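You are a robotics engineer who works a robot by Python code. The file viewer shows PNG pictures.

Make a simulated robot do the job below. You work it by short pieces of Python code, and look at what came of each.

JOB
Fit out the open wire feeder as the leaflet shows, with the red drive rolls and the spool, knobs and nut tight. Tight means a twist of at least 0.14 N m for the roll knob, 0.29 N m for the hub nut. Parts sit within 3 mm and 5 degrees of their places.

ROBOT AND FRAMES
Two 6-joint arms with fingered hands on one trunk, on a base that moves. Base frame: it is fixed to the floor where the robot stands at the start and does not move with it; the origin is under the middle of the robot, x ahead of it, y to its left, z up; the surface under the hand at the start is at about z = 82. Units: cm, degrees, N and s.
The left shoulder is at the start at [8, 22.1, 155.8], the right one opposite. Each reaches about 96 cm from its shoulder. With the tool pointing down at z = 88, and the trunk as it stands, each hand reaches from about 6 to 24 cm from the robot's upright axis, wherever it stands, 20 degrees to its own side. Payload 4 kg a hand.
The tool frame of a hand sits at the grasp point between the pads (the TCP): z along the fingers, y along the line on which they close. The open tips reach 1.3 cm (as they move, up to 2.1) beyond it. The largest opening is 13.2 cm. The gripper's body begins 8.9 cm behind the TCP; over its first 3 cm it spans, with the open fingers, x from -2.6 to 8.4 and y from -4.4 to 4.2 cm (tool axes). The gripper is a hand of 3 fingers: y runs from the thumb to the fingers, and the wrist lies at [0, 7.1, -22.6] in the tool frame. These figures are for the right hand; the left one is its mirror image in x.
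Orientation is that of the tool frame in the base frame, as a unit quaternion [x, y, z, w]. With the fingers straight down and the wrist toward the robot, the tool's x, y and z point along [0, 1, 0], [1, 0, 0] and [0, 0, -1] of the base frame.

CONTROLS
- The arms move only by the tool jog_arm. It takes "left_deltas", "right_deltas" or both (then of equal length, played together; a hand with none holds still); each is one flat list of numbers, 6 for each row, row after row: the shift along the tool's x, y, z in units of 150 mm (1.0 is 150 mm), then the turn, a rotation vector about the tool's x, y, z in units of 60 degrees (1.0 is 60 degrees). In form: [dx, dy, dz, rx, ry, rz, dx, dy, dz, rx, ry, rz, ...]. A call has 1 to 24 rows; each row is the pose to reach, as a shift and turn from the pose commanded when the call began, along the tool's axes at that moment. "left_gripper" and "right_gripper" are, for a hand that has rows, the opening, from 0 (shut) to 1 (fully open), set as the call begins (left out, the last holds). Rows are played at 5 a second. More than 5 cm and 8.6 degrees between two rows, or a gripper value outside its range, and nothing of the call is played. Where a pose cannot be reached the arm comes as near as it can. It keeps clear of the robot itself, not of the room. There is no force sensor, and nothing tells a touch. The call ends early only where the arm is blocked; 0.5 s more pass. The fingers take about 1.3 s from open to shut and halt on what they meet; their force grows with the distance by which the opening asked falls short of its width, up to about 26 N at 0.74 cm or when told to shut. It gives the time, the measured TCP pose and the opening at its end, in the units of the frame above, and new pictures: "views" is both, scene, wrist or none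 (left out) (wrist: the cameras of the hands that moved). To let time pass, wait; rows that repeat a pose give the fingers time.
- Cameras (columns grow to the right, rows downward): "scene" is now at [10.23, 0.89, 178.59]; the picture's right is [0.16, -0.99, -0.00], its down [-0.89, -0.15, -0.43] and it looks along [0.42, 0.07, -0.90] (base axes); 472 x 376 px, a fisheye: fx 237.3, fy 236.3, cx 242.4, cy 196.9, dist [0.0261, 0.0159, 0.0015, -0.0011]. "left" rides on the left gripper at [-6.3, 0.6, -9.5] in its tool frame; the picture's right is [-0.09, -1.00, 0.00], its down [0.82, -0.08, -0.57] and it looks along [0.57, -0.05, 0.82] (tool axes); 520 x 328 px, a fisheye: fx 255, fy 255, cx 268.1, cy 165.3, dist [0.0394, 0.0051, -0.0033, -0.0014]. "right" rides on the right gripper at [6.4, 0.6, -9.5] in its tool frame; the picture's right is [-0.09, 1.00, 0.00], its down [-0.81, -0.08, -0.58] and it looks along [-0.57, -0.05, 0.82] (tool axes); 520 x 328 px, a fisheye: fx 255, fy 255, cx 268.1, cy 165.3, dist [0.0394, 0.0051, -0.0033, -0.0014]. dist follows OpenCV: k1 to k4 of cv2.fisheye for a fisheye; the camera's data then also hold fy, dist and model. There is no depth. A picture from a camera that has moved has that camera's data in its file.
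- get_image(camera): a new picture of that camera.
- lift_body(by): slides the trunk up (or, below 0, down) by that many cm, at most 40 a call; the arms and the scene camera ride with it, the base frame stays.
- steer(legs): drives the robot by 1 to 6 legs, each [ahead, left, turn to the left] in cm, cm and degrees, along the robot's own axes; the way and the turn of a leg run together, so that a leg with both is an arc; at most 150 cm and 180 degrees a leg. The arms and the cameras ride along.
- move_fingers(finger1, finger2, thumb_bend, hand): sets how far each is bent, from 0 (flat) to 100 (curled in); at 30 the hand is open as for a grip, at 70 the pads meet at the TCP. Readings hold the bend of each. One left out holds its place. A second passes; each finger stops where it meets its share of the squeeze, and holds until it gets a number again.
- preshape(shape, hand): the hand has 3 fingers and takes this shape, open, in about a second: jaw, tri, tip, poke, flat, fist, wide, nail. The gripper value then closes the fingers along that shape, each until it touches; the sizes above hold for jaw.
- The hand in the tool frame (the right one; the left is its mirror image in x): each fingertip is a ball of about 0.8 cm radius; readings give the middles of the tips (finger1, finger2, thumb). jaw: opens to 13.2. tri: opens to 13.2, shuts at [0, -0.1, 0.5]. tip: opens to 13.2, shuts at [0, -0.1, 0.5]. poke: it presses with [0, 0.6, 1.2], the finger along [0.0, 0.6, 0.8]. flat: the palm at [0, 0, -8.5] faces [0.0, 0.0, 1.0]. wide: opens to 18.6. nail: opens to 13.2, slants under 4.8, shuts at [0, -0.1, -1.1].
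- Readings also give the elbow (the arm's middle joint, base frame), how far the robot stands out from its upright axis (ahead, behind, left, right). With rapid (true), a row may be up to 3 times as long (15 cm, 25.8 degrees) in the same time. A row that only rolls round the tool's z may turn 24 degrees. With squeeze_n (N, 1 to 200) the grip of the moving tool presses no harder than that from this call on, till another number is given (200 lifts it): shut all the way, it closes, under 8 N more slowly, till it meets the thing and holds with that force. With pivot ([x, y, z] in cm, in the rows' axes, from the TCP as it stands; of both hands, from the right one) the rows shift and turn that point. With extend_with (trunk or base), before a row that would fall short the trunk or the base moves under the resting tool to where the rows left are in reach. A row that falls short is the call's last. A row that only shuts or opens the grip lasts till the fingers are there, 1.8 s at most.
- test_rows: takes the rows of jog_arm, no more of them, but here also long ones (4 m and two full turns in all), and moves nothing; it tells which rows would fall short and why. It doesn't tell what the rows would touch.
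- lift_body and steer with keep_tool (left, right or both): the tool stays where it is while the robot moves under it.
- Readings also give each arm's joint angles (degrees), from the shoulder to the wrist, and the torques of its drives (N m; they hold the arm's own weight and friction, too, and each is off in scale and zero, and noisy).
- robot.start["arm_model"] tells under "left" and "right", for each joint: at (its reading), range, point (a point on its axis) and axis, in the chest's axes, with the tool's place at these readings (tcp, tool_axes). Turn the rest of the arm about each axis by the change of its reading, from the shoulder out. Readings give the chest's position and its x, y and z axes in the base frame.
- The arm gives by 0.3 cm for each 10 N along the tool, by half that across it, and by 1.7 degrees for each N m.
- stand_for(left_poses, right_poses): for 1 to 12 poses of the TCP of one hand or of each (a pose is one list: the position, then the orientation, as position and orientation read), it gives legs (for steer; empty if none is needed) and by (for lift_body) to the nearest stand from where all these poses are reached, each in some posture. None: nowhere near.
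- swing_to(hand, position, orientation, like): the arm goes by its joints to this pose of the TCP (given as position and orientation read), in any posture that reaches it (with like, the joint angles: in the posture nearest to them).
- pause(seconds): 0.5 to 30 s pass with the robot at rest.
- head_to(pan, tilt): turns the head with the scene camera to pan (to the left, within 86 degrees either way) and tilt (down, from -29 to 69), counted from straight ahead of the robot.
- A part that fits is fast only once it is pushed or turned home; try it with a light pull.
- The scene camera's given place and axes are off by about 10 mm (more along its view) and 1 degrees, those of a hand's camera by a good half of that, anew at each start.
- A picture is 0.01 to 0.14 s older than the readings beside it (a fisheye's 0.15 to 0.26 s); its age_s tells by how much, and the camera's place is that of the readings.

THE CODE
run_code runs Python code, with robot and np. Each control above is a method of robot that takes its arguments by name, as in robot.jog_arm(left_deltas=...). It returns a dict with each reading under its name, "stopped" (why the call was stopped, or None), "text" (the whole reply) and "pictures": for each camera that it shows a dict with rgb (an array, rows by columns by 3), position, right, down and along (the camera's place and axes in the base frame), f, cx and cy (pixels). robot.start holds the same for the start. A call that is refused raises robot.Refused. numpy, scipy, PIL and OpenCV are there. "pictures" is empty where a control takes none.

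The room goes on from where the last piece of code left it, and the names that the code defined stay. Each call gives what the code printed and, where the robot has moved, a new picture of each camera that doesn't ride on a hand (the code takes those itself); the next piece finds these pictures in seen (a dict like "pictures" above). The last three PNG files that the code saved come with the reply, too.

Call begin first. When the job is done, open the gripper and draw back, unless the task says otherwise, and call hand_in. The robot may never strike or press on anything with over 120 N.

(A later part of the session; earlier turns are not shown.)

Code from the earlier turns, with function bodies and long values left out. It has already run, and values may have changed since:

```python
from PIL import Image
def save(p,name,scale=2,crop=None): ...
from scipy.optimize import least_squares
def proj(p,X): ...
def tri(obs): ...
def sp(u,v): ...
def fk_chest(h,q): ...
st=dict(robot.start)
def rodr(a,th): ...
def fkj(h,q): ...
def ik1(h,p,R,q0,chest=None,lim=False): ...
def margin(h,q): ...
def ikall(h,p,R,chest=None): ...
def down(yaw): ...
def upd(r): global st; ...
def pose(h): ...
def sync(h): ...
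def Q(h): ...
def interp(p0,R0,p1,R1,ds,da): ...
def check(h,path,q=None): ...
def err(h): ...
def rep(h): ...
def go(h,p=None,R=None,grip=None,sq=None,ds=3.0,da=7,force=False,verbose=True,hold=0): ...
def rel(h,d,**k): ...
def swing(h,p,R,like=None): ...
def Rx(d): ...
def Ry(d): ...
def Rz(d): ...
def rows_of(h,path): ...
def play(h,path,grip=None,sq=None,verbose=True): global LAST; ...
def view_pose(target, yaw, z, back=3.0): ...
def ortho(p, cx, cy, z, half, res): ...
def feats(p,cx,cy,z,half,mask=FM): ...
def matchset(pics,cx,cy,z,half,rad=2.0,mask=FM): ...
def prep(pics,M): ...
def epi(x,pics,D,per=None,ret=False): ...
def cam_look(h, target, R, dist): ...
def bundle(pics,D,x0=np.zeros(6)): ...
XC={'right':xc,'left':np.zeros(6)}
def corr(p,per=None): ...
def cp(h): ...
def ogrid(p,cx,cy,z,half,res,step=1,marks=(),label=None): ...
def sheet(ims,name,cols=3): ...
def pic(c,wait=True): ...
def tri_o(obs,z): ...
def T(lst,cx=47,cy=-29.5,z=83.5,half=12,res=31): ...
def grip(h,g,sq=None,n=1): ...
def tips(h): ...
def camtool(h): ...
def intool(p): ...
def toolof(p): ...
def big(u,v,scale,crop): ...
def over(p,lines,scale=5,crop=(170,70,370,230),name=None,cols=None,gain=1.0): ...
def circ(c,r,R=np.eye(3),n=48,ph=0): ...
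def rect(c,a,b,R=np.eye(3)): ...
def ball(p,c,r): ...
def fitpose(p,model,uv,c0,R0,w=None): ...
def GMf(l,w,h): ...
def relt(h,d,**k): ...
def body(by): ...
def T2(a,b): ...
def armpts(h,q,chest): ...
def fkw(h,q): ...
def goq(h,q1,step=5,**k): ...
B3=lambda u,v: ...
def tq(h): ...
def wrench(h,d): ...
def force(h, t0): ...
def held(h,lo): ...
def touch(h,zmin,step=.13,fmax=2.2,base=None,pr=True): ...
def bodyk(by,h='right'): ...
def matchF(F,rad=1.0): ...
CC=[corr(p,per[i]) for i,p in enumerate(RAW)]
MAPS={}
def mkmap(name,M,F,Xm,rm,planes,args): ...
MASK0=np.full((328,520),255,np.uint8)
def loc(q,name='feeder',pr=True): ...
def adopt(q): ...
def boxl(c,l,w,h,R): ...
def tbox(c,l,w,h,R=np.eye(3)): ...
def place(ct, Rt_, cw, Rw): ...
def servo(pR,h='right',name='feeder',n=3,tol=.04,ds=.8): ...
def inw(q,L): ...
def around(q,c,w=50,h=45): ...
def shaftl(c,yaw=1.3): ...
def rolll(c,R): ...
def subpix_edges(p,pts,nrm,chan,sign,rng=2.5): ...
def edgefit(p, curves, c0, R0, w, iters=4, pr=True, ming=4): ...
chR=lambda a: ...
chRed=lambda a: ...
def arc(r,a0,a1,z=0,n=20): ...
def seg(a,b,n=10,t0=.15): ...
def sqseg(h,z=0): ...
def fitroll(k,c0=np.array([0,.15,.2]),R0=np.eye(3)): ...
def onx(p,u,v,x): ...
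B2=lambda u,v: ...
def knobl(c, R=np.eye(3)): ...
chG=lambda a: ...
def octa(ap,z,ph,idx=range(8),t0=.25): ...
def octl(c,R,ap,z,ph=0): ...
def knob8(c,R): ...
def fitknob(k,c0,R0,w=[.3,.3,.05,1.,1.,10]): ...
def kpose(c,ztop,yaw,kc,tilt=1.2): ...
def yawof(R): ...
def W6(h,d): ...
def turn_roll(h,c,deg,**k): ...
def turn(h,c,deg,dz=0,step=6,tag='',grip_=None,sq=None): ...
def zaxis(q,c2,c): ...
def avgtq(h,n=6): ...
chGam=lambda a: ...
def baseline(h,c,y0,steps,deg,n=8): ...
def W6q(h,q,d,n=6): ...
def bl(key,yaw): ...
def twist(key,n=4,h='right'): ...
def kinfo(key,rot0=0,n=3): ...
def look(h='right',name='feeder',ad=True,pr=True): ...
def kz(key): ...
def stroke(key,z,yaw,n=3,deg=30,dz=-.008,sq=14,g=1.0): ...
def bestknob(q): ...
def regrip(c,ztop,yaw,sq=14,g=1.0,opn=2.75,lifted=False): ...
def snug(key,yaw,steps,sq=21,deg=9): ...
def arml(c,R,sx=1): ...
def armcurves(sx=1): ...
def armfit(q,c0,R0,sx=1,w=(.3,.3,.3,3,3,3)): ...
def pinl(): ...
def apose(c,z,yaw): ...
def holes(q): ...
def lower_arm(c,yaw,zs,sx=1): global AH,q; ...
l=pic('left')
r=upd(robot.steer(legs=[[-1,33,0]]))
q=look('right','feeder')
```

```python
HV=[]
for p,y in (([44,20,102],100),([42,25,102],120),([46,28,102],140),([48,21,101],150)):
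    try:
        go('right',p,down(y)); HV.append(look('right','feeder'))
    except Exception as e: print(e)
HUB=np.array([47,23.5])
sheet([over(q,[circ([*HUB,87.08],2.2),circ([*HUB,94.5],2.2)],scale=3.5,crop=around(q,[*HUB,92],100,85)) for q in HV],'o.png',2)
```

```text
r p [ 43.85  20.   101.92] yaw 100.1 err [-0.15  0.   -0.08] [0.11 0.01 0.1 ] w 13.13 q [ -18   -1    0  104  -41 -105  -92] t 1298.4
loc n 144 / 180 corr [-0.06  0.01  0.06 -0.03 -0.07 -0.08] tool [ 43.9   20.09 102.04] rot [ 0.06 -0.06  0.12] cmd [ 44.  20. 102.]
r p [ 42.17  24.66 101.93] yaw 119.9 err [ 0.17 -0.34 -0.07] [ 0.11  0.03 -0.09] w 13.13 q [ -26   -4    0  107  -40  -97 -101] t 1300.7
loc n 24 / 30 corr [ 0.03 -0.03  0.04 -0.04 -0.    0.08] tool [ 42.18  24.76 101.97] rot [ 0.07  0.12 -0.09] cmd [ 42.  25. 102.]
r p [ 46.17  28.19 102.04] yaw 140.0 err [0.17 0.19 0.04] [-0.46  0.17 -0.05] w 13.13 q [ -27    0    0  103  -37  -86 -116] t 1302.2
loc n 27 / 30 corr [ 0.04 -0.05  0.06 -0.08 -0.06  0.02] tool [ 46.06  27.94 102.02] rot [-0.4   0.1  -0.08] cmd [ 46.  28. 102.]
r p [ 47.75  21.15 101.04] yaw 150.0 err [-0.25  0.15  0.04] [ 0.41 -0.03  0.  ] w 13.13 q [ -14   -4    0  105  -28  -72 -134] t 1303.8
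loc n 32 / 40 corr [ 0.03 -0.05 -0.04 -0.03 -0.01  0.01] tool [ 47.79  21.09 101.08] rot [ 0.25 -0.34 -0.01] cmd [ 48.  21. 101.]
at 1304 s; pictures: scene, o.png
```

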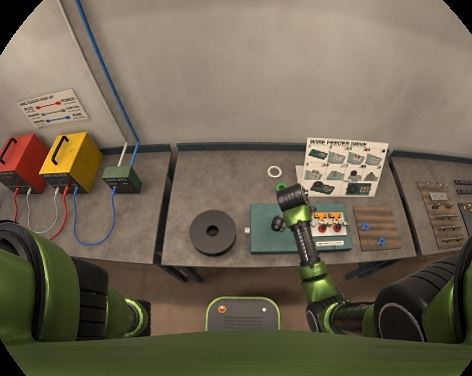

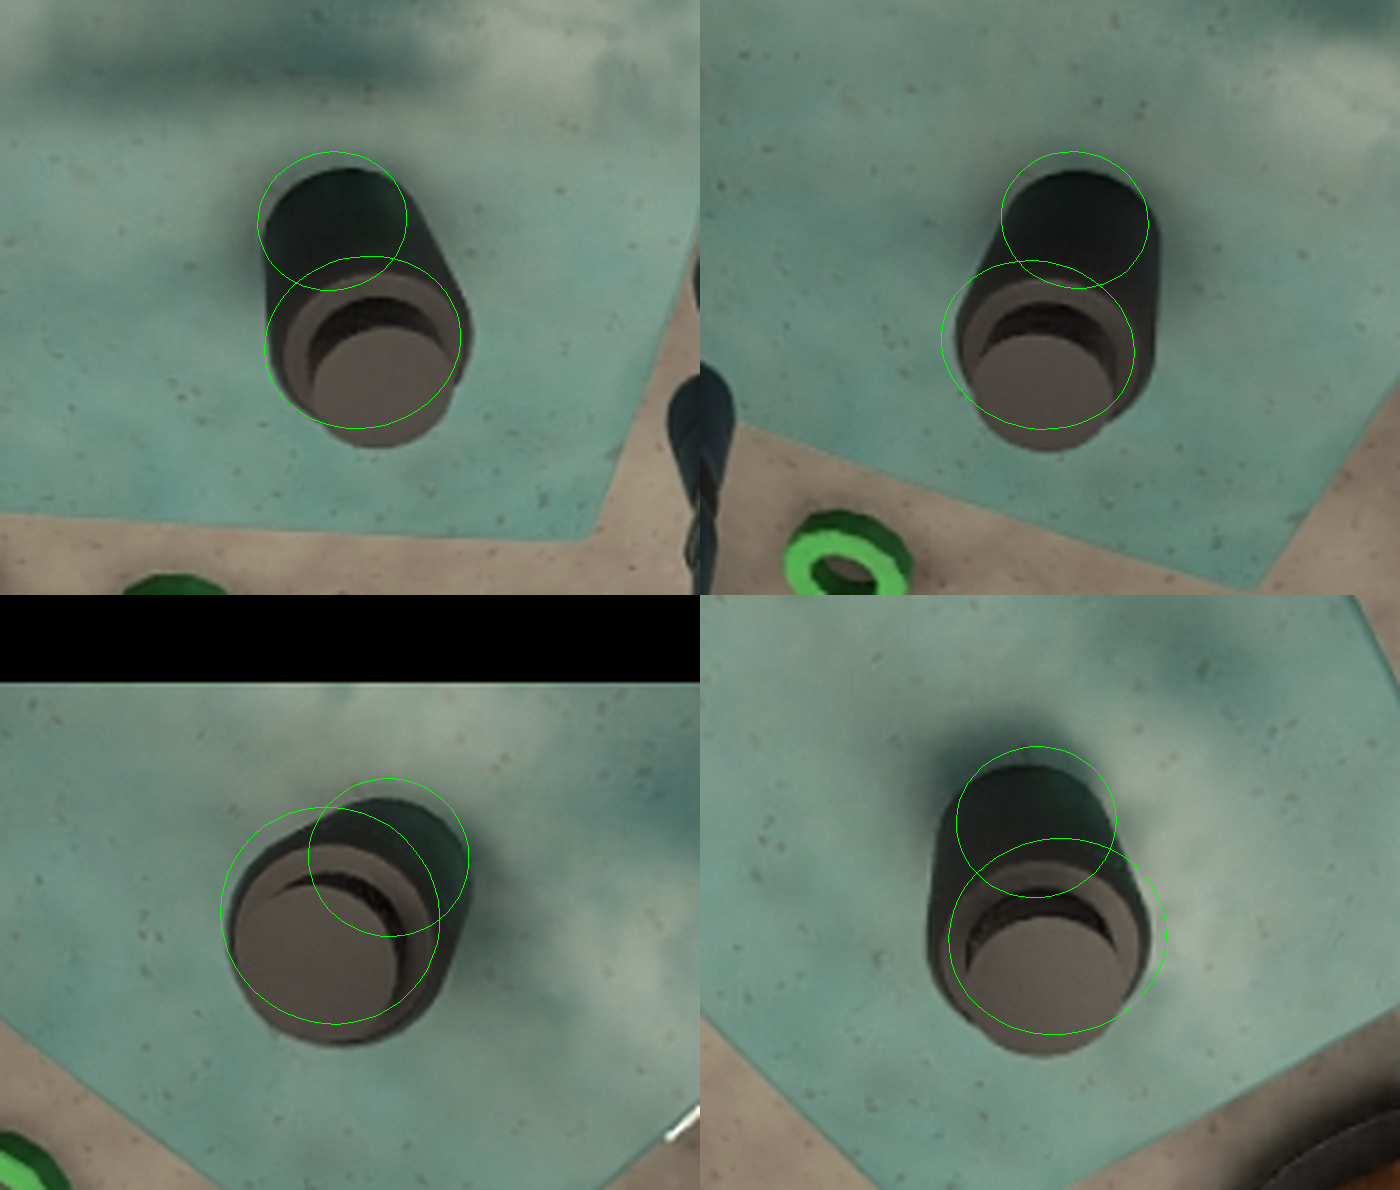

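```python
cr=[around(q,[47,23.5,92],100,85) for q in HV]
X,res=tri([(q,*big(u,v,3.5,c)) for q,c,(u,v) in zip(HV,cr,[(382,387),(343,393),(315,365),(342,391)])]); print(X,res)
def circfit(views,x0,chan=chG,sign=0,half=None,fix=(),iters=4,ming=2.5,rng0=4,pr=True,amask=None):
    # x=(cx,cy,z,r); half: 'near'/'far' w.r.t. camera, within +-half deg
    x=np.array(x0,float); a=np.radians(np.arange(0,360,6.)); U=np.c_[np.cos(a),np.sin(a),0*a]
    P=lambda x,U: np.array([x[0],x[1],x[2]])+x[3]*U
    for it in range(iters):
        D=[]
        for q in views:
            u=U
            if half is not None:
                d=(q['position']-x[:3])[:2]; d/=np.linalg.norm(d); cs=U[:,:2]@d
                u=U[cs>np.cos(np.radians(half))] if half>0 else U[-cs>np.cos(np.radians(half))]
            uv=proj(q,P(x,u)); T=np.c_[-u[:,1],u[:,0],0*u[:,0]]; t=proj(q,P(x,u)+T*.01)-uv; t/=np.linalg.norm(t,axis=1)[:,None]; n=np.c_[t[:,1],-t[:,0]]
            n*=np.sign(((proj(q,P(x,u*1.01))-uv)*n).sum(1))[:,None]
            ins=(uv[:,0]>5)&(uv[:,0]<515)&(uv[:,1]>5)&(uv[:,1]<323)
            if amask is not None: ins&=amask[np.clip(uv[:,1].astype(int),0,327),np.clip(uv[:,0].astype(int),0,519)]>0
            if ins.sum()==0: continue
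            u,uv,n=u[ins],uv[ins],n[ins]
            e=subpix_edges(q,uv,n,chan,sign,rng0 if it==0 else 2.2); ok=e[:,1]>ming
            if ok.sum(): D.append((q,u[ok],(uv+e[:,:1]*n)[ok],n[ok]))
        xs=x.copy()
        def rs(x): return np.concatenate([((proj(q,P(x,u))-t)*n).sum(1) for q,u,t,n in D])
        def f(x):
            r=rs(x); return np.r_[np.sign(r)*np.sqrt(np.log1p((r/.4)**2)),[(x[i]-x0[i])*1000 for i in fix],(x-xs)*.1]
        s=least_squares(f,x); x=s.x
    r=rs(x)
    if pr: print('circ',np.round(x,3).tolist(),'sd',np.round(np.sqrt(np.diag(np.linalg.inv(s.jac.T@s.jac))),3).tolist(),'n',len(r),'med',round(float(np.median(np.abs(r))),2))
    return x
T=circfit(HV,[*X,1.45])
B=circfit(HV,[T[0],T[1],87.08,2.3],half=70,fix=(2,))
```

```text
[47.65 23.92 95.05] [array([-0.6, -0.1]), array([-0.6, -0.4]), array([0.5, 1.1]), array([0.6, 0.1])]
circ [47.663, 23.939, 95.179, 1.588] sd [0.008, 0.005, 0.015, 0.003] n 240 med 0.23
circ [47.681, 23.929, 87.08, 2.462] sd [0.014, 0.009, 0.001, 0.011] n 93 med 0.15
at 1304 s; pictures: none, as the robot has not moved
```

```python
HUB=np.array([47.67,23.93])
S1=circfit(HV,[*HUB,93.6,1.6],half=60,fix=(0,1,3),sign=1,rng0=5)
S2=circfit(HV,[*HUB,S1[2],2.15],half=80,fix=(0,1),sign=-1)
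def hubl(): return [circ([*HUB,87.08],2.47),circ([*HUB,S1[2]],1.6),circ([*HUB,S1[2]],S2[3]),circ([*HUB,S1[2]-.6],2.47),circ([*HUB,95.18],1.6)]
sheet([over(q,hubl(),scale=6,crop=around(q,[*HUB,92],55,55),gain=1.6) for q in HV],'o.png',2)
```

```text
circ [47.67, 23.93, 93.75, 1.6] sd [0.001, 0.001, 0.012, 0.001] n 80 med 0.17
circ [47.67, 23.93, 93.576, 2.116] sd [0.001, 0.001, 0.025, 0.007] n 108 med 0.23
at 1304 s; pictures: o.png
```

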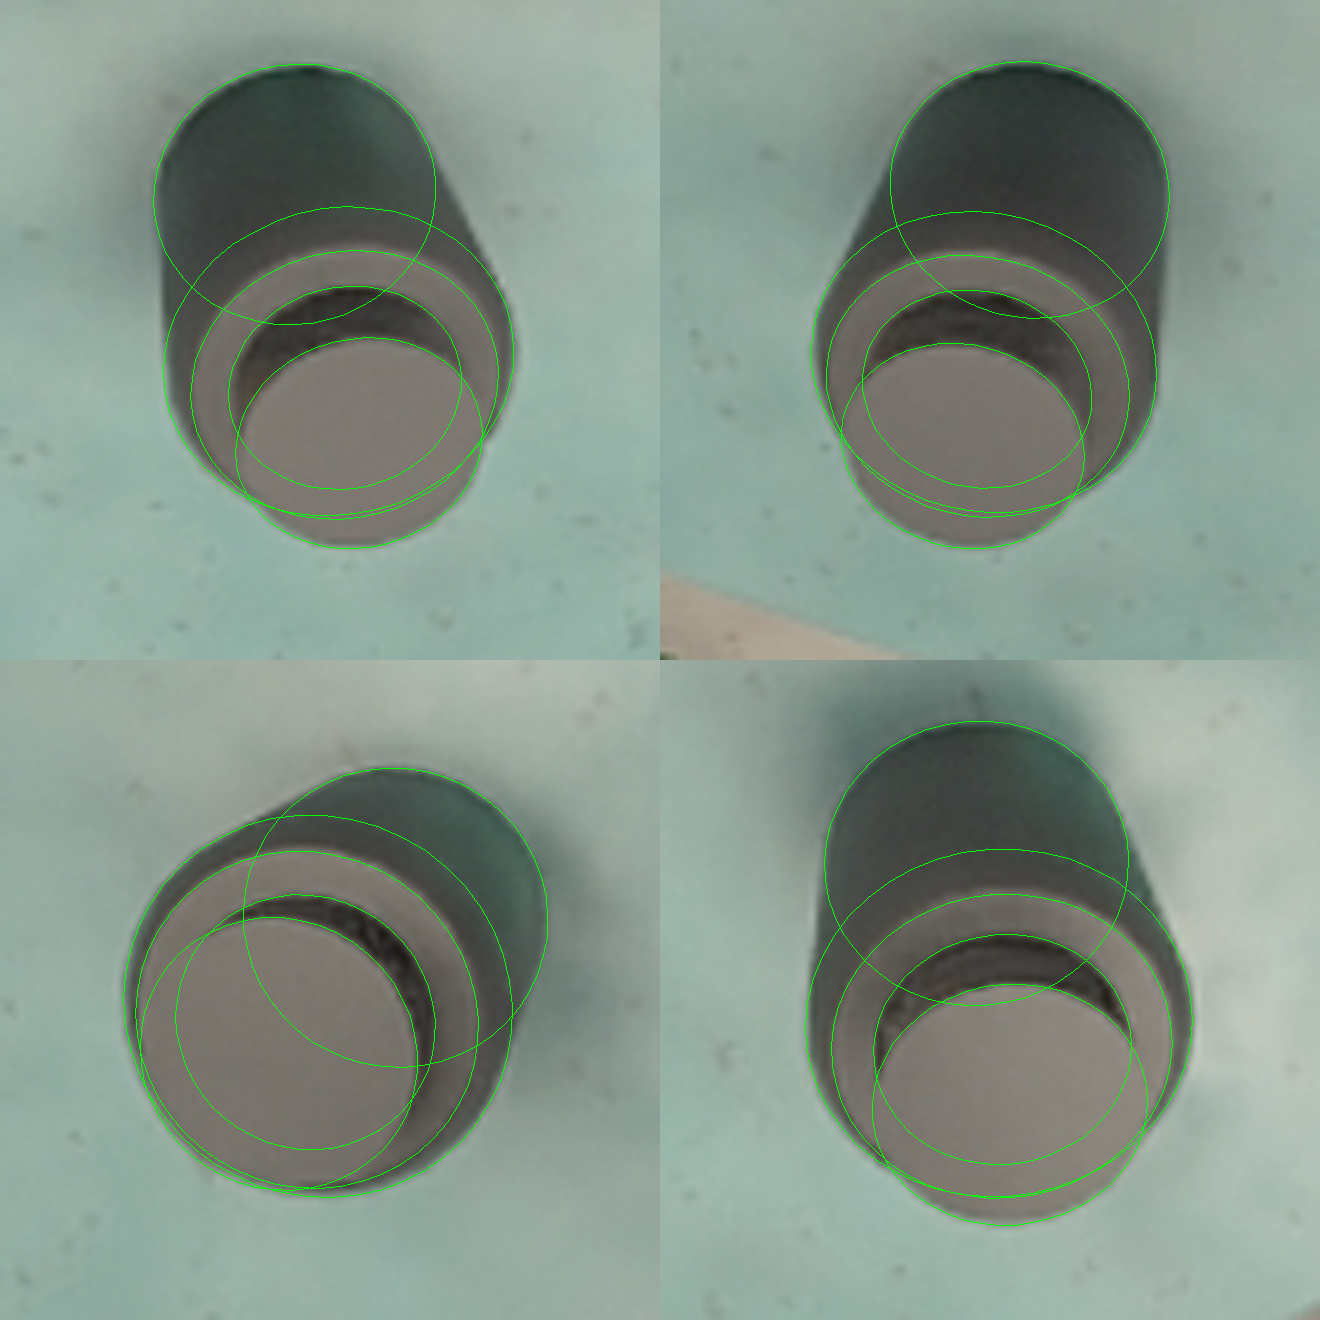

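```python
go('right',[50,8,104],down(110))
Rt=Ry(-22)@down(90); print(Rt)
go('right',[57,-8,103],Rt)
q=look('right',None); LV=[q]
im=Image.fromarray(q['rgb']).rotate(180).resize((1560,984),Image.LANCZOS); im.save('r1.png')
go('right',[58,-21,102],Rt)
q=look('right',None); LV.append(q)
im=Image.fromarray(q['rgb']).rotate(180).resize((1560,984),Image.LANCZOS); im.save('r2.png')
```

```text
r p [ 50.22   7.95 103.84] yaw 110.1 err [ 0.22 -0.05 -0.16] [ 0.36 -0.05  0.15] w 13.13 q [   2    4    0  101  -36  -88 -116] t 1306.2
[[-0.93  0.    0.37]
 [ 0.    1.    0.  ]
 [-0.37  0.   -0.93]]
r p [ 57.27  -7.8  102.69] yaw 90.5 err [ 0.27  0.2  -0.31] [0.14 0.21 0.49] w 13.13 q [  22   10    0   89  -32  -67 -100] t 1308.4
r p [ 58.03 -21.37 102.14] yaw 89.6 err [ 0.03 -0.37  0.14] [-0.16 -0.01 -0.38] w 13.13 q [  35   21    0   72  -26  -56 -109] t 1310.5
at 1311 s; pictures: scene, r1.png, r2.png
```

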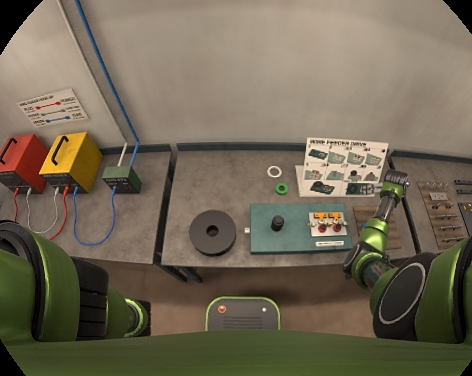

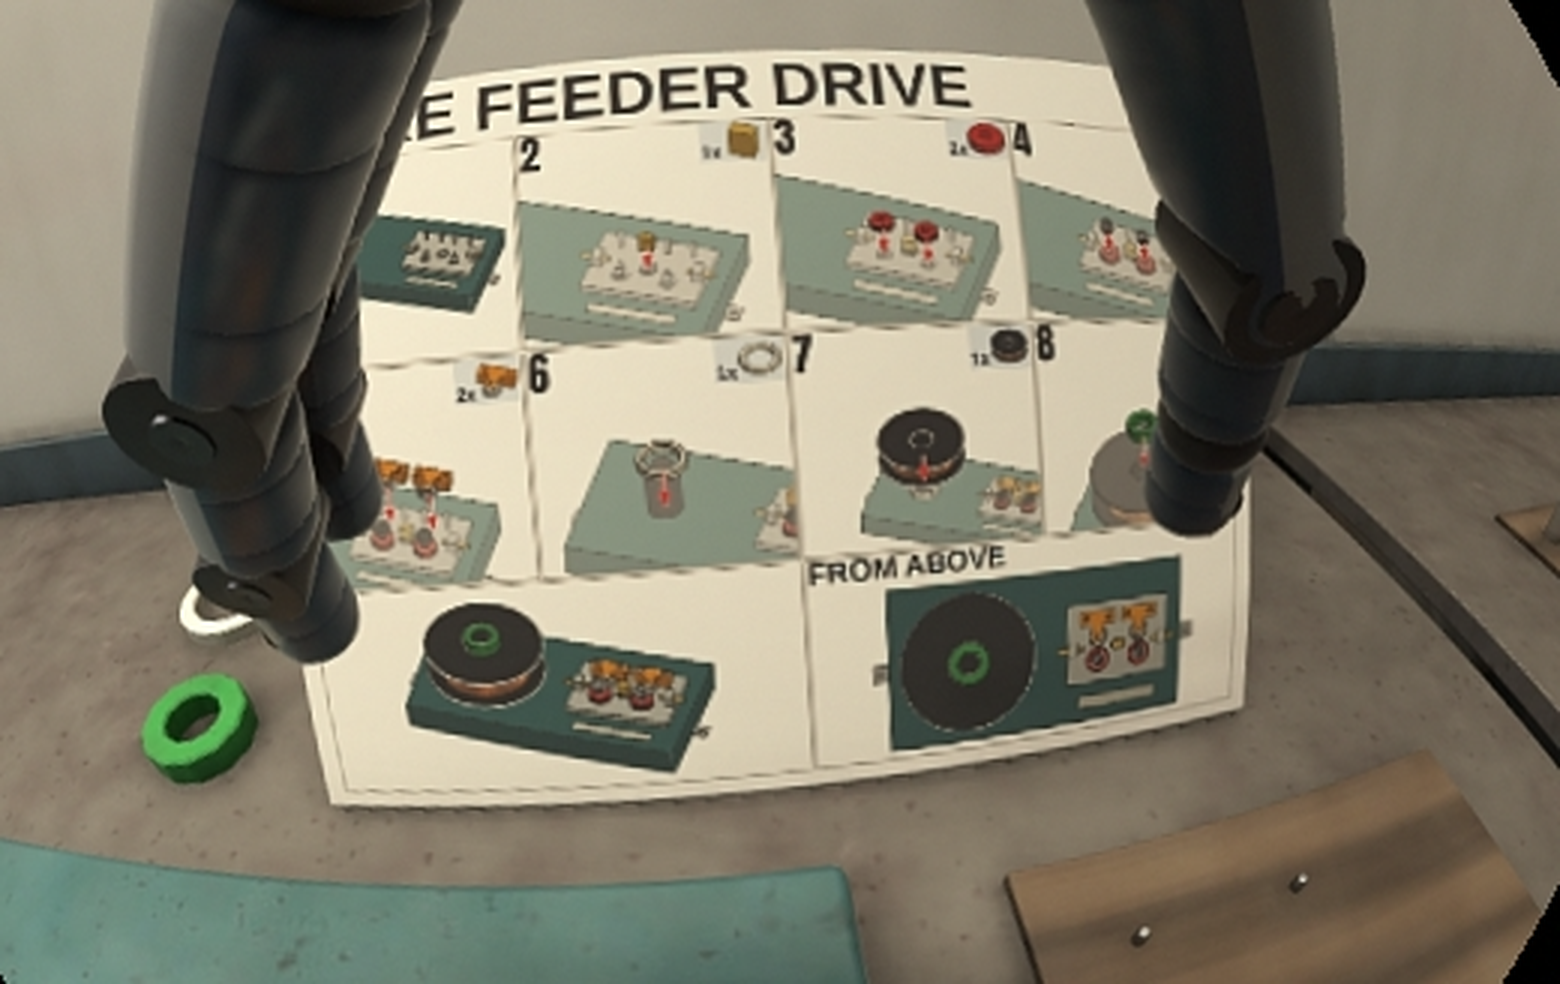

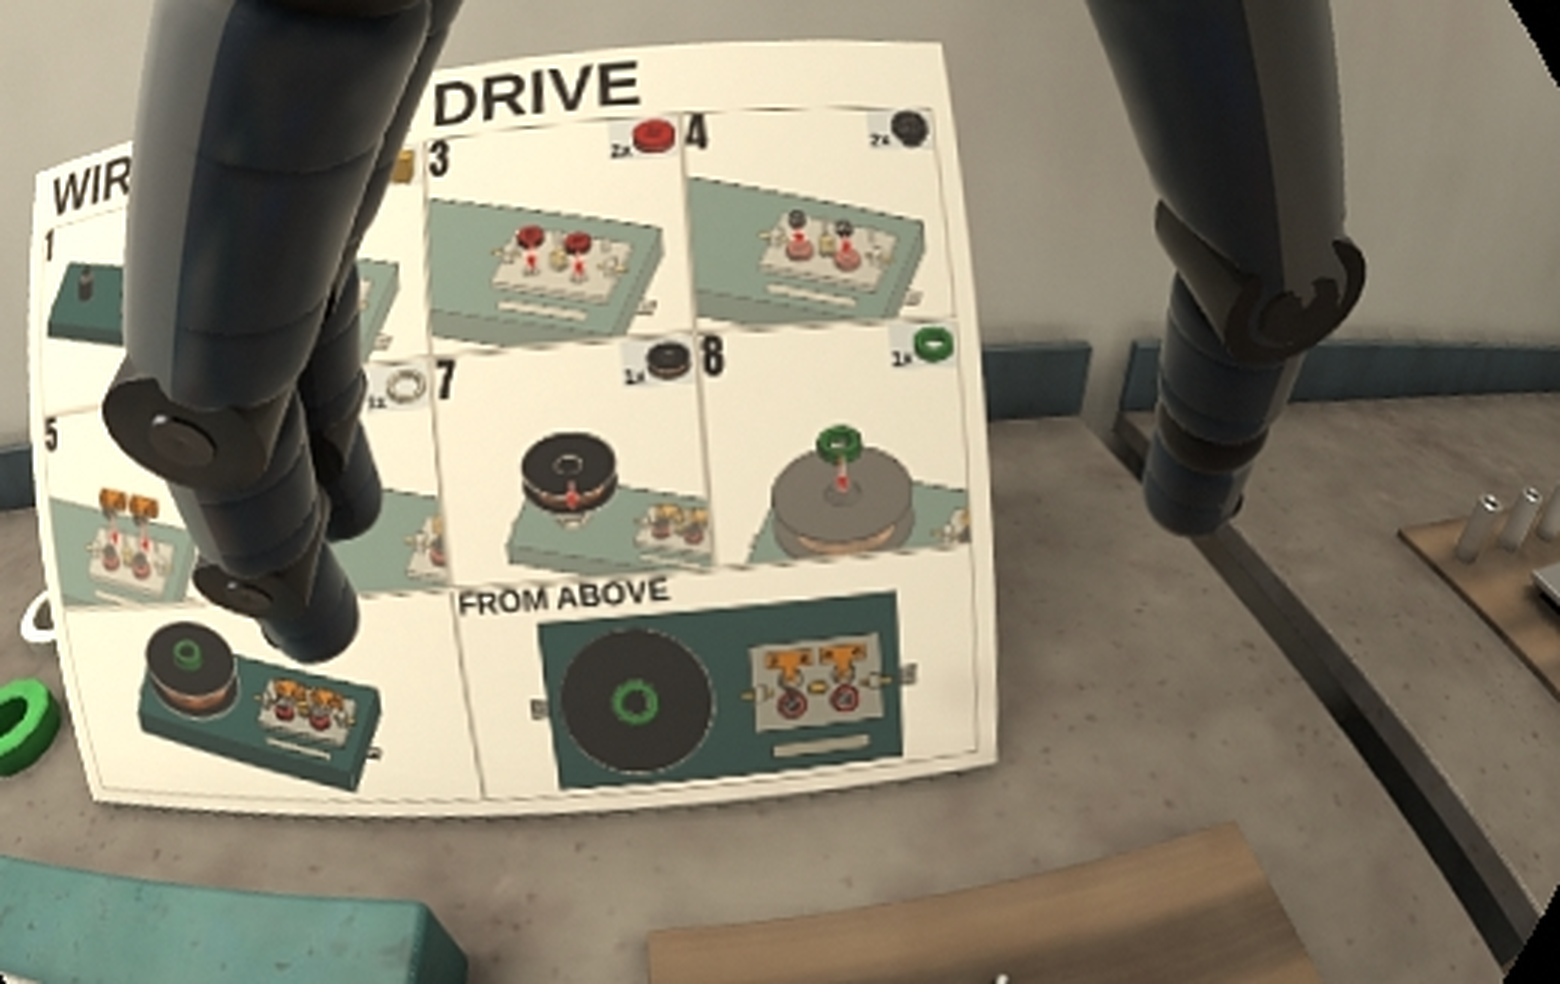

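```python
go('right',[50,5,104],down(110))
go('right',[46,30,104],down(140))
SV=[]
for p,R in (([44,42,103],down(150)),([46,52,101],down(160)),([40,52,101],down(185))):
    try:
        go('right',p,R); SV.append(look('right',None))
    except Exception as e: print(e)
sheet([over(q,[],scale=1.8,crop=(0,0,520,328),gain=1.4) for q in SV],'o.png',2)
```

```text
r p [ 49.89   5.19 103.88] yaw 110.0 err [-0.11  0.19 -0.12] [-0.21 -0.15  0.04] w 13.13 q [   6    4    0  101  -36  -86 -119] t 1313.6
r p [ 45.99  30.08 103.64] yaw 139.9 err [-0.01  0.08 -0.36] [-0.01 -0.26 -0.1 ] w 13.13 q [ -30    1    0  104  -37  -89 -115] t 1316.1
r p [ 43.98  42.01 102.89] yaw 149.7 err [-0.02  0.01 -0.11] [-0.1  -0.06 -0.25] w 13.13 q [ -44    8    0   95  -38  -90 -110] t 1317.8
r p [ 46.    52.02 101.09] yaw 159.8 err [0.   0.02 0.09] [ 0.   0.  -0.2] w 13.13 q [ -50   19    0   76  -38  -82 -108] t 1319.7
r p [ 39.97  51.92 100.81] yaw 184.8 err [-0.03 -0.08 -0.19] [-0.15 -0.17 -0.22] w 13.13 q [ -54    9    0   90  -31  -73 -128] t 1321.8
at 1322 s; pictures: scene, o.png
```

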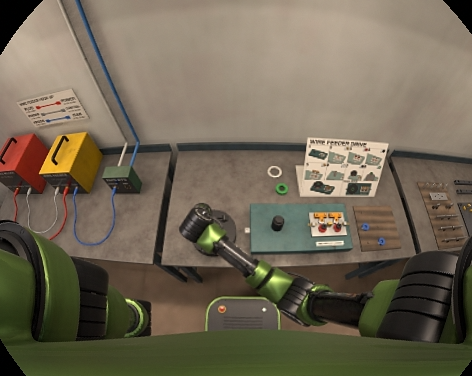

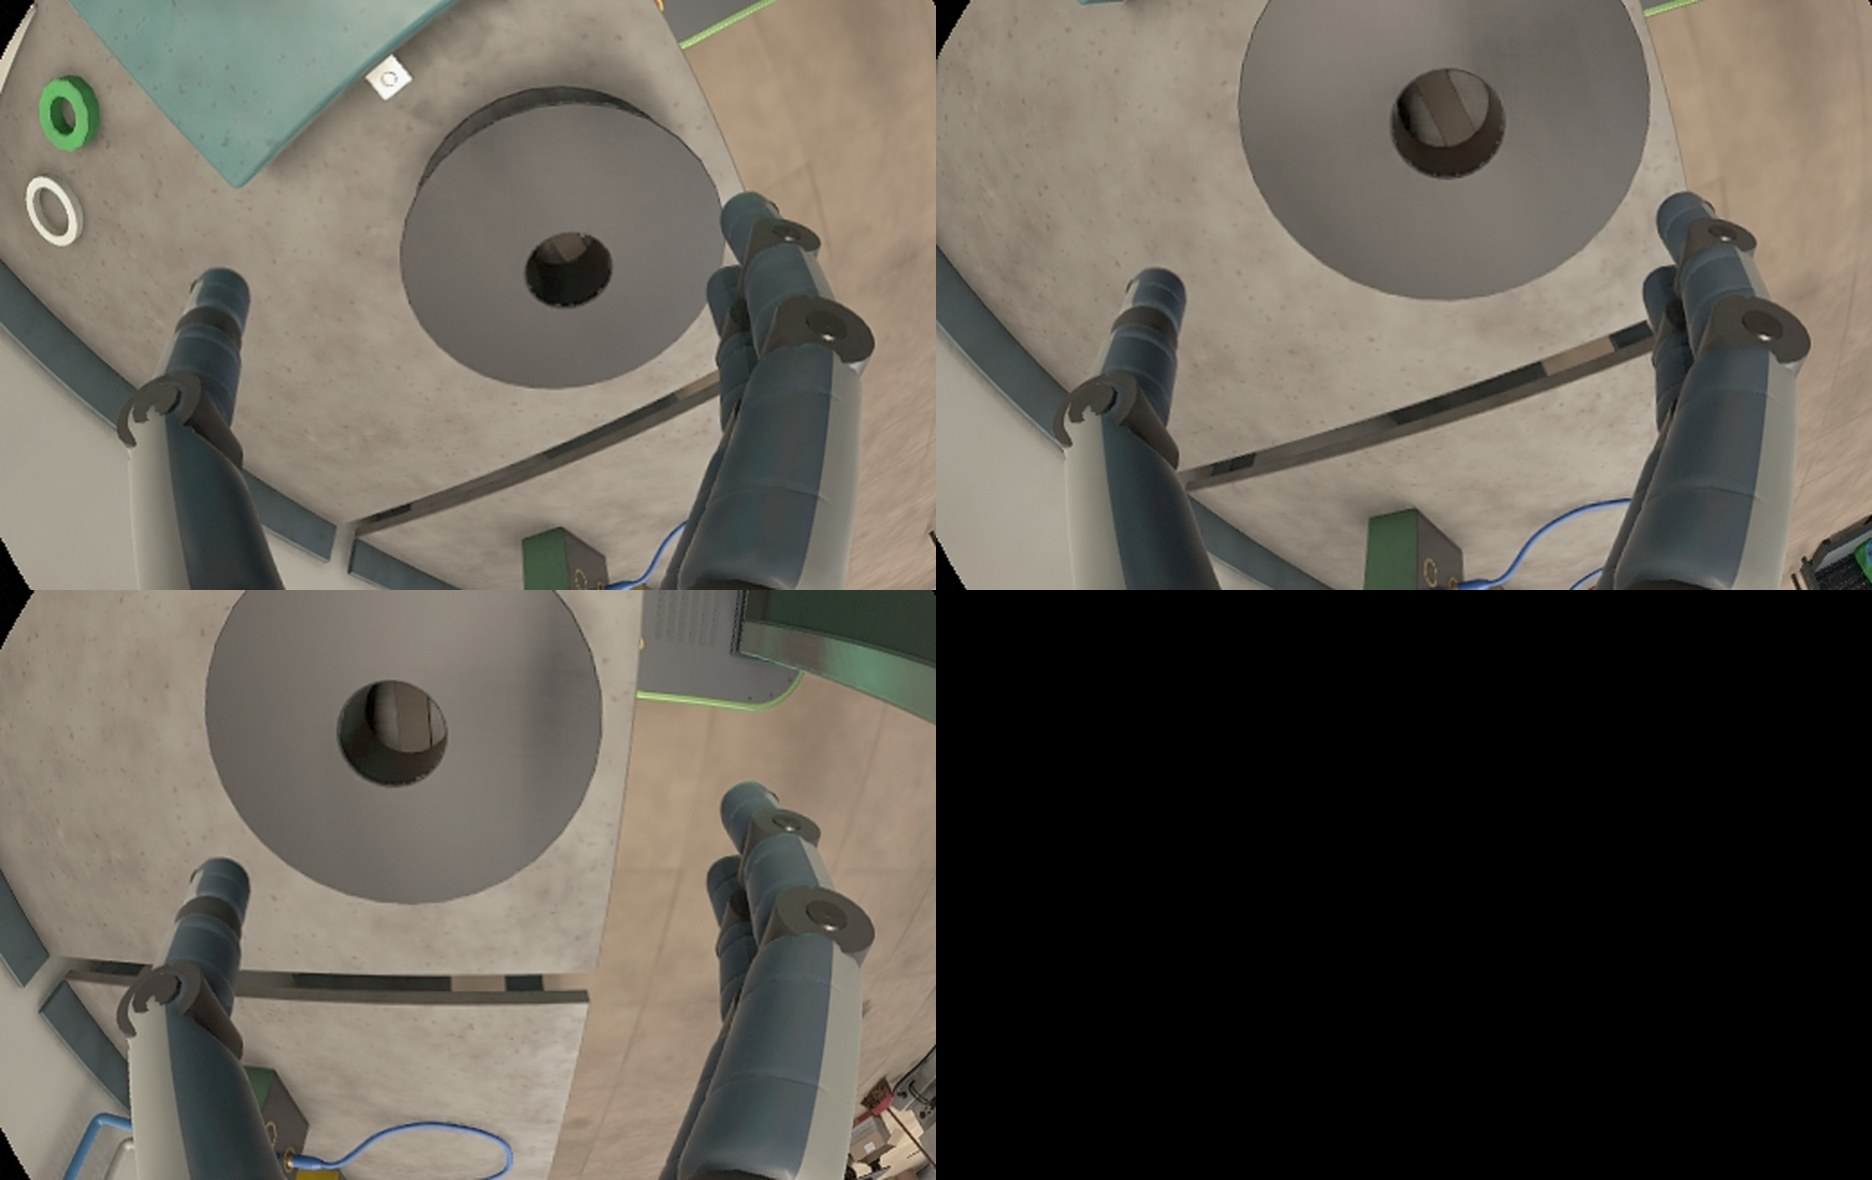

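```python
X,res=tri([(SV[0],568/1.8,270/1.8),(SV[1],(1448-936)/1.8,123/1.8),(SV[2],392/1.8,(733-590)/1.8)]); print(X,res)
Hh=circfit(SV,[*X,2.6],amask=MASK0,sign=1)
for r in (9,9.5,10,10.5): 
    try: F_=circfit(SV,[*Hh[:3],r],amask=MASK0)
    except Exception as e: print(e)
go('right',[46,40,103],down(160))
SS=[]
Rt=Rx(35)@down(170); 
go('right',[48,35,101],Rt); SS.append(look('right',None))
save(SS[0],'r.png',3)
```

```text
[44.08 51.48 89.24] [array([ 0.3, -0.4]), array([-0.1, -0.7]), array([-0.7,  0.9])]
circ [44.144, 51.562, 89.311, 2.663] sd [0.007, 0.012, 0.031, 0.006] n 180 med 0.31
circ [44.233, 51.722, 90.268, 8.913] sd [0.022, 0.037, 0.078, 0.03] n 70 med 0.34
circ [44.147, 51.546, 89.222, 10.034] sd [0.011, 0.021, 0.05, 0.022] n 144 med 0.29
circ [44.147, 51.547, 89.216, 10.036] sd [0.011, 0.021, 0.05, 0.022] n 144 med 0.29
circ [44.147, 51.547, 89.216, 10.036] sd [0.011, 0.021, 0.05, 0.022] n 145 med 0.3
r p [ 45.96  39.92 103.04] yaw 160.0 err [-0.04 -0.08  0.04] [ 0.38  0.26 -0.04] w 13.13 q [ -39    6    0   97  -34  -82 -122] t 1323.9
r p [ 47.94  34.9  101.11] yaw 171.7 err [-0.06 -0.1   0.11] [ 0.19 -0.06 -0.15] w 13.13 q [ -12   -6    0  101   15  -51 -149] t 1325.6
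at 1326 s; pictures: scene, r.png
```

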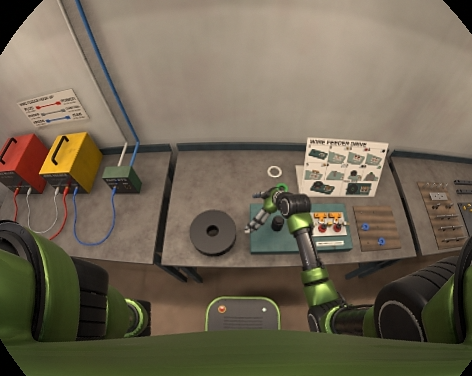

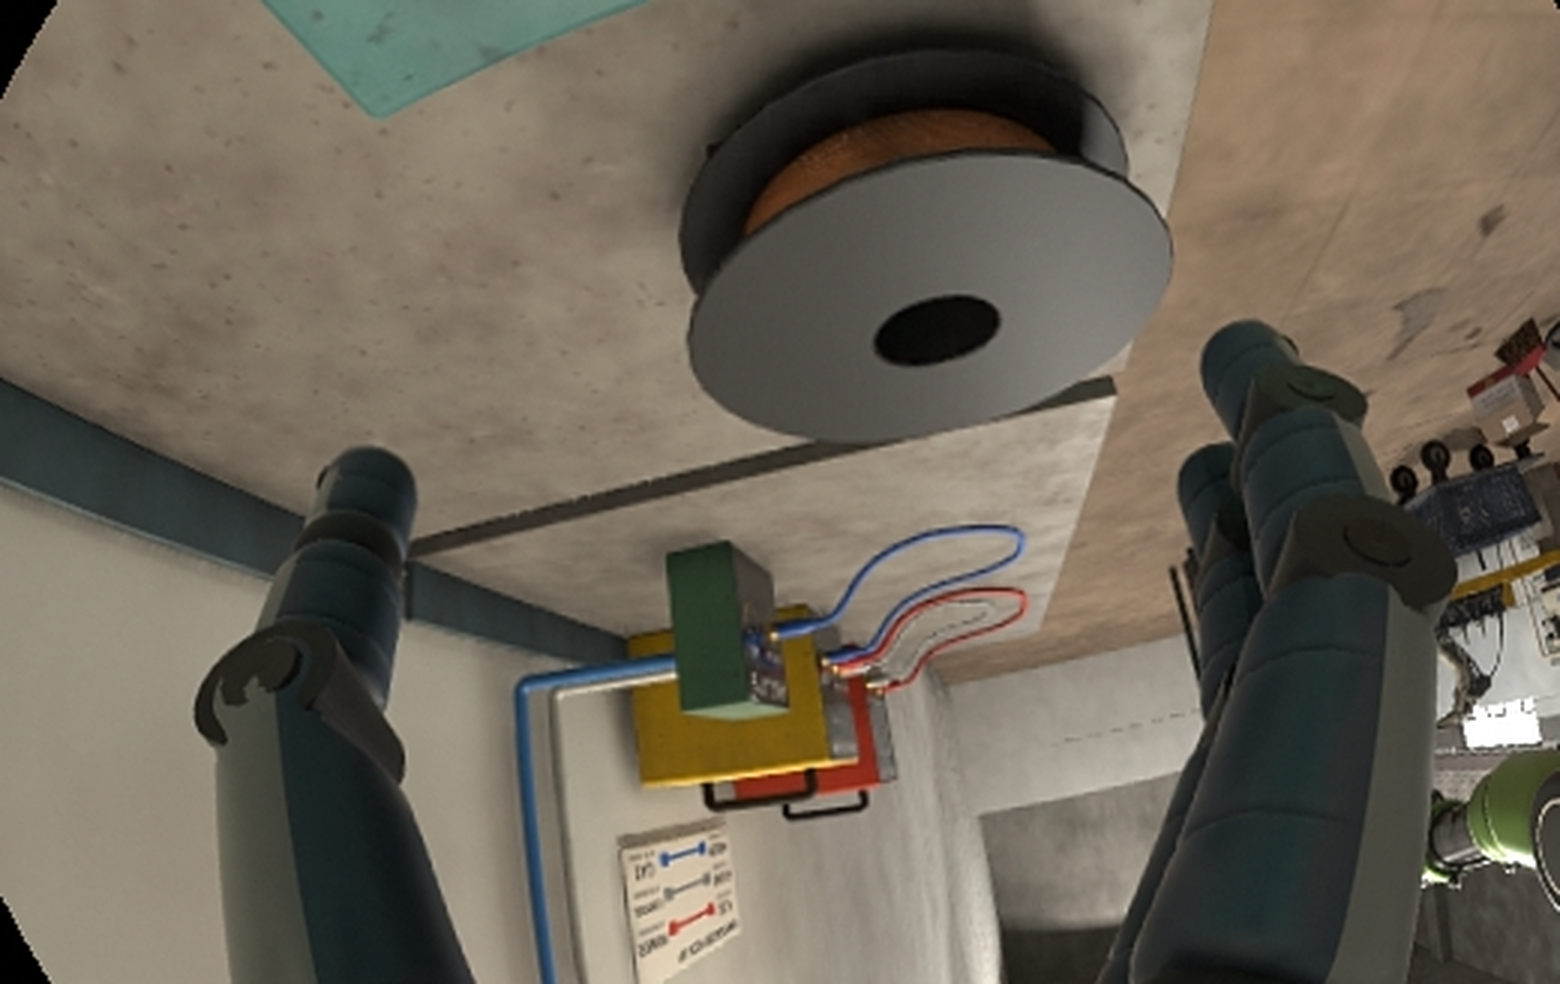

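```python
F_=circfit(SV+SS,[44.15,51.55,89.2,10],amask=MASK0)
Hh=circfit(SV+SS,[44.15,51.55,89.2,2.65],amask=MASK0,sign=1)
SP=F_[:2].copy(); zt=F_[2]
def spl(c,zt,h=5.5,t=.3,rw=7.6): return [circ([*c,zt],10,n=96),circ([*c,zt-t],10,n=96),circ([*c,zt],2.63),circ([*c,zt-h+t],10,n=96),circ([*c,zt-h],10,n=96),circ([*c,zt-h+t],rw,n=96),circ([*c,zt-h],2.63)]
cols=[(0,255,0),(255,255,0),(0,255,0),(0,255,255),(255,0,255),(255,0,0),(255,0,255)]
im1=over(SS[0],spl(SP,zt),scale=7,crop=(215,0,405,155),gain=1.8,cols=cols); im1.save('o.png')
im2=over(SV[2],spl(SP,zt),scale=8,crop=(170,30,270,130),gain=1.8,cols=cols); im2.save('o2.png')
```

```text
circ [44.167, 51.562, 89.233, 10.019] sd [0.008, 0.013, 0.018, 0.009] n 202 med 0.33
circ [44.163, 51.59, 89.234, 2.673] sd [0.006, 0.009, 0.015, 0.004] n 240 med 0.38
at 1326 s; pictures: o.png, o2.png
```

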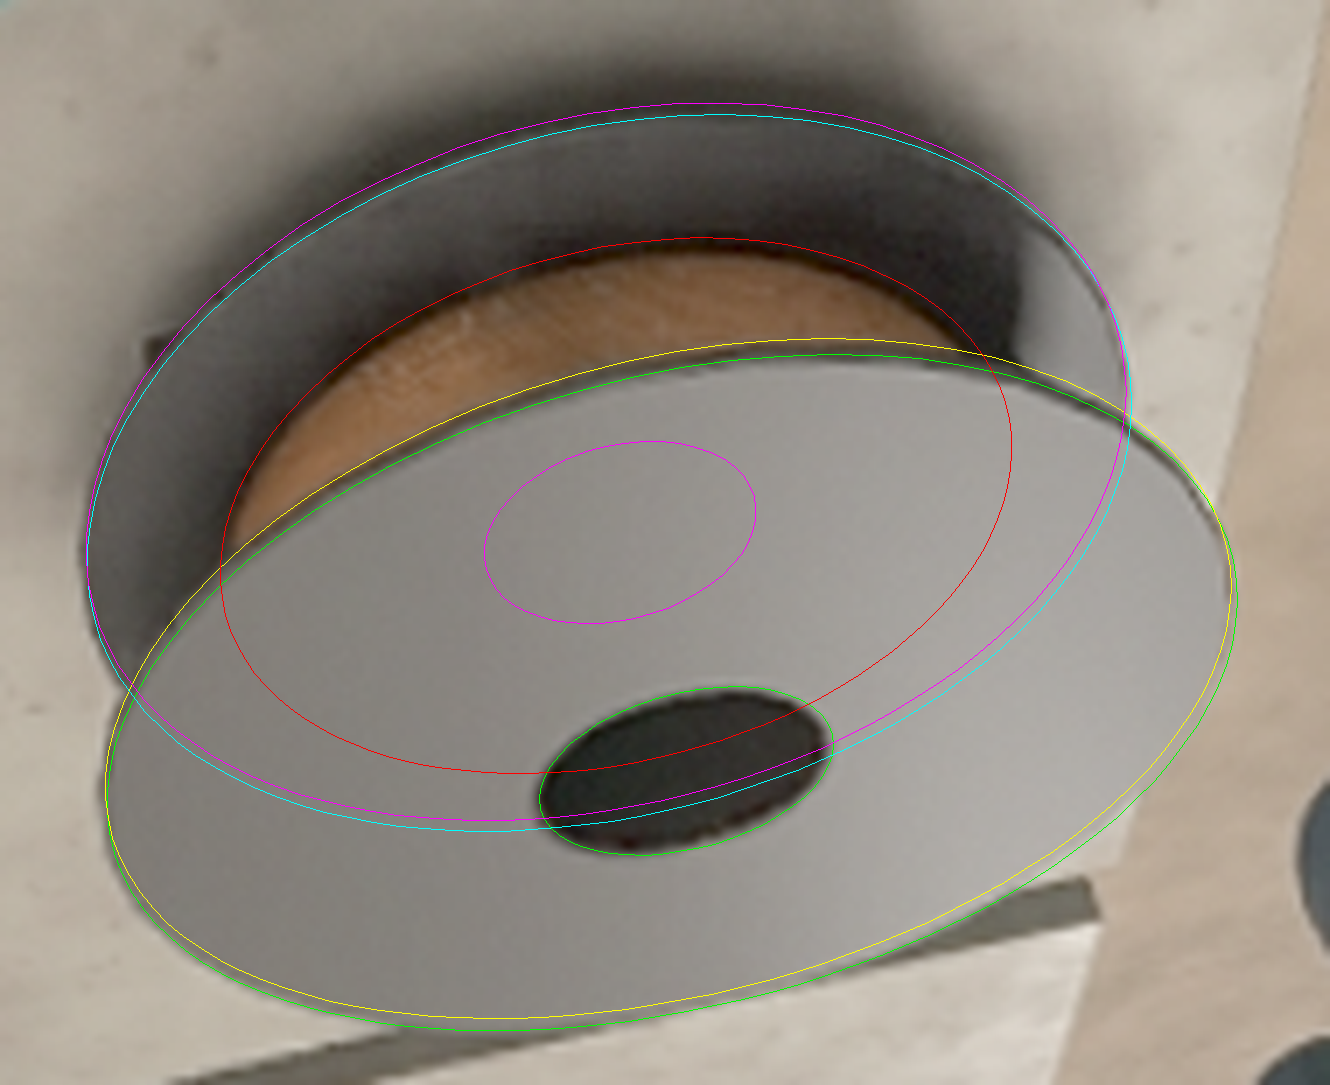

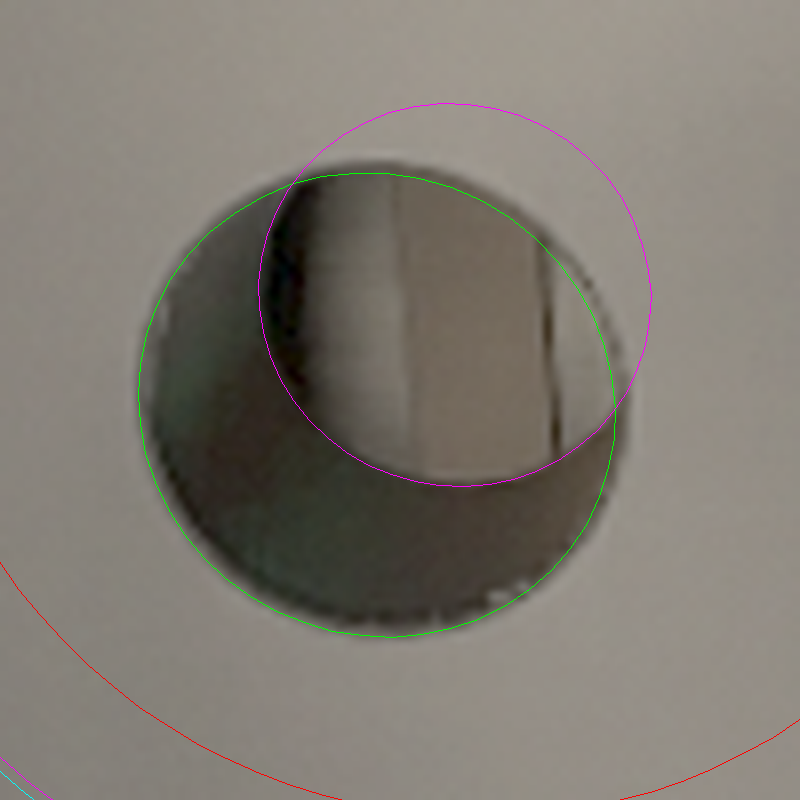

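```python
SP=np.array([44.16,51.57])
go('right',[52,28,106],down(130))
go('right',[60,24,106],down(115))
for dz in (-15,-20,-25,-30):
    ch=np.array(st['chest position'])+[0,0,dz]
    print(dz,[[(round(float(margin('right',o))),int(o[3])) for o in ikall('right',np.array(p,float),down(y),ch) if abs(o[4])<90] for p,y in (([77,20,83],110),([77,20,83],140),([77,20,92],120),([66,20,99],130),([67,18,84],130),([47.7,24,99],130),([47.7,24,88],130))])
print(st['chest position'])
```

```text
r p [ 52.01  27.96 105.99] yaw 129.9 err [ 0.01 -0.04 -0.01] [ 0.07  0.15 -0.12] w 13.13 q [ -24   10    0   97  -38  -93 -113] t 1328.2
r p [ 59.85  23.84 106.12] yaw 115.1 err [-0.15 -0.16  0.12] [-0.02  0.11  0.07] w 13.13 q [ -16   22    0   80  -40  -94 -105] t 1329.4
-15 [[], [], [], [(27, 80)], [(49, 54)], [(12, 115), (-94, -91)], [(26, 102)]]
-20 [[], [], [(24, 26)], [(21, 85)], [(41, 65)], [(5, 120), (-98, -96)], [(20, 109)]]
-25 [[], [(30, 31)], [(34, 39)], [(15, 88)], [(35, 72)], [(-1, 123)], [(13, 114), (-93, -90)]]
-30 [[], [(43, 44)], [(28, 46)], [(10, 90)], [(28, 78)], [(-7, 126)], [(7, 119), (-97, -95)]]
[-0.79, 37.73, 158.35]
at 1329 s; pictures: scene
```

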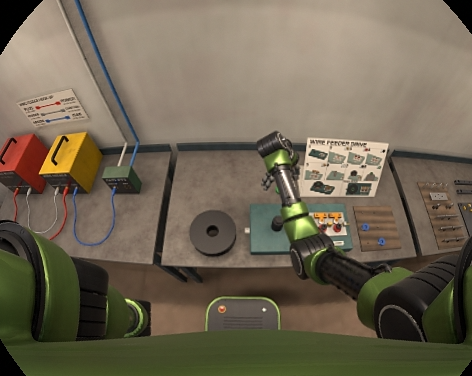

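```python
def joints(h,q,ch=None):
    ch=np.array(st['chest position'] if ch is None else ch); CA=np.array(st['chest axes']); return fkj(h,np.array(q,float))[3]@CA+ch
print(joints('right',Q('right')),st['right_elbow'])
ch=np.array(st['chest position'])+[0,0,-28]
for p,y in (([77,20,82],135),([77,20,90],135),([72,20,92],135),([67,18,92],135),([67,18,84],135)):
    o=[o for o in ikall('right',np.array(p,float),down(y),ch) if abs(o[4])<90][0]
    print(p,np.round(o),round(margin('right',o)),np.round(joints('right',o,ch)[[2,4]],1).tolist())
```

```text
[[  6.79  15.89 168.79]
 [  6.81  15.86 158.42]
 [ 23.76  20.79 125.13]
 [ 34.8   24.06 123.82]
 [ 56.55  30.52 128.91]
 [ 58.46  26.43 123.55]] [23.97, 20.27, 124.92]
[77, 20, 82] [  -8.   52.    0.   35.  -35.  -64. -118.] 33 [[38.4, 20.3, 110.4], [72.0, 25.0, 104.6]]
[77, 20, 90] [  -8.   51.    0.   50.  -32.  -76. -126.] 39 [[38.0, 20.2, 109.8], [72.0, 25.0, 112.6]]
[72, 20, 92] [  -8.   42.    0.   71.  -31.  -87. -132.] 28 [[34.3, 20.0, 105.0], [67.0, 25.0, 114.6]]
[67, 18, 92] [  -7.   34.    0.   85.  -30.  -92. -136.] 23 [[30.5, 18.9, 101.3], [62.0, 23.0, 114.6]]
[67, 18, 84] [  -7.   30.    0.   78.  -31.  -82. -130.] 33 [[28.5, 18.6, 99.8], [62.0, 23.0, 106.6]]
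at 1329 s; pictures: none, as the robot has not moved
```

```python
go('right',[63,22,100],down(125))
bodyk(-15); rep('right')
NV=[]
for p,y in (([64,20,94],110),([68,21,92],140),([70,19,92],120)):
    go('right',p,down(y)); NV.append(look('right',None))
bodyk(-13); rep('right'); print(st['right_elbow'])
for p,y in (([73,20,90],115),([76,22,89],145),([76,20,87],130)):
    go('right',p,down(y)); NV.append(look('right',None))
sheet([over(q,[],scale=1.25,crop=(0,0,520,328)) for q in NV],'o.png',3)
```

```text
r p [ 62.87  22.16 100.02] yaw 124.7 err [-0.13  0.16  0.02] [ 0.04  0.25 -0.31] w 13.13 q [ -13   24    0   67  -38  -78 -108] t 1330.5
r p [ 62.91  22.18 100.06] yaw 124.7 err [0. 0. 0.] [0. 0. 0.] w 13.13 q [ -13   27    0   88  -37  -96 -122] t 1333.3
r p [64.04 19.97 93.85] yaw 110.1 err [ 0.04 -0.03 -0.15] [-0.   -0.    0.15] w 13.13 q [ -11   29    0   75  -40  -95 -105] t 1334.5
r p [67.82 20.81 91.99] yaw 140.1 err [-0.18 -0.19 -0.01] [-0.2   0.16  0.05] w 13.13 q [ -10   30    0   70  -31  -74 -128] t 1336.5
r p [69.86 19.32 92.15] yaw 120.1 err [-0.14  0.32  0.15] [0.05 0.25 0.13] w 13.13 q [  -9   37    0   58  -38  -81 -109] t 1338.0
r p [70.06 19.34 92.18] yaw 120.3 err [0. 0. 0.] [0. 0. 0.] w 13.13 q [  -9   40    0   74  -37  -96 -121] t 1341.1
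[33.82, 19.77, 104.32]
r p [72.81 19.96 89.84] yaw 114.8 err [-0.19 -0.04 -0.16] [ 0.3  -0.29 -0.18] w 13.13 q [ -10   46    0   60  -38  -92 -111] t 1342.0
r p [75.98 22.   89.08] yaw 144.9 err [-0.02  0.    0.08] [-0.41  0.3  -0.13] w 13.13 q [ -10   47    0   57  -28  -75 -135] t 1343.9
r p [76.19 20.01 86.97] yaw 130.1 err [ 0.19  0.01 -0.03] [ 0.33 -0.24  0.13] w 13.13 q [  -8   48    0   51  -34  -77 -120] t 1345.5
at 1346 s; pictures: scene, o.png
```

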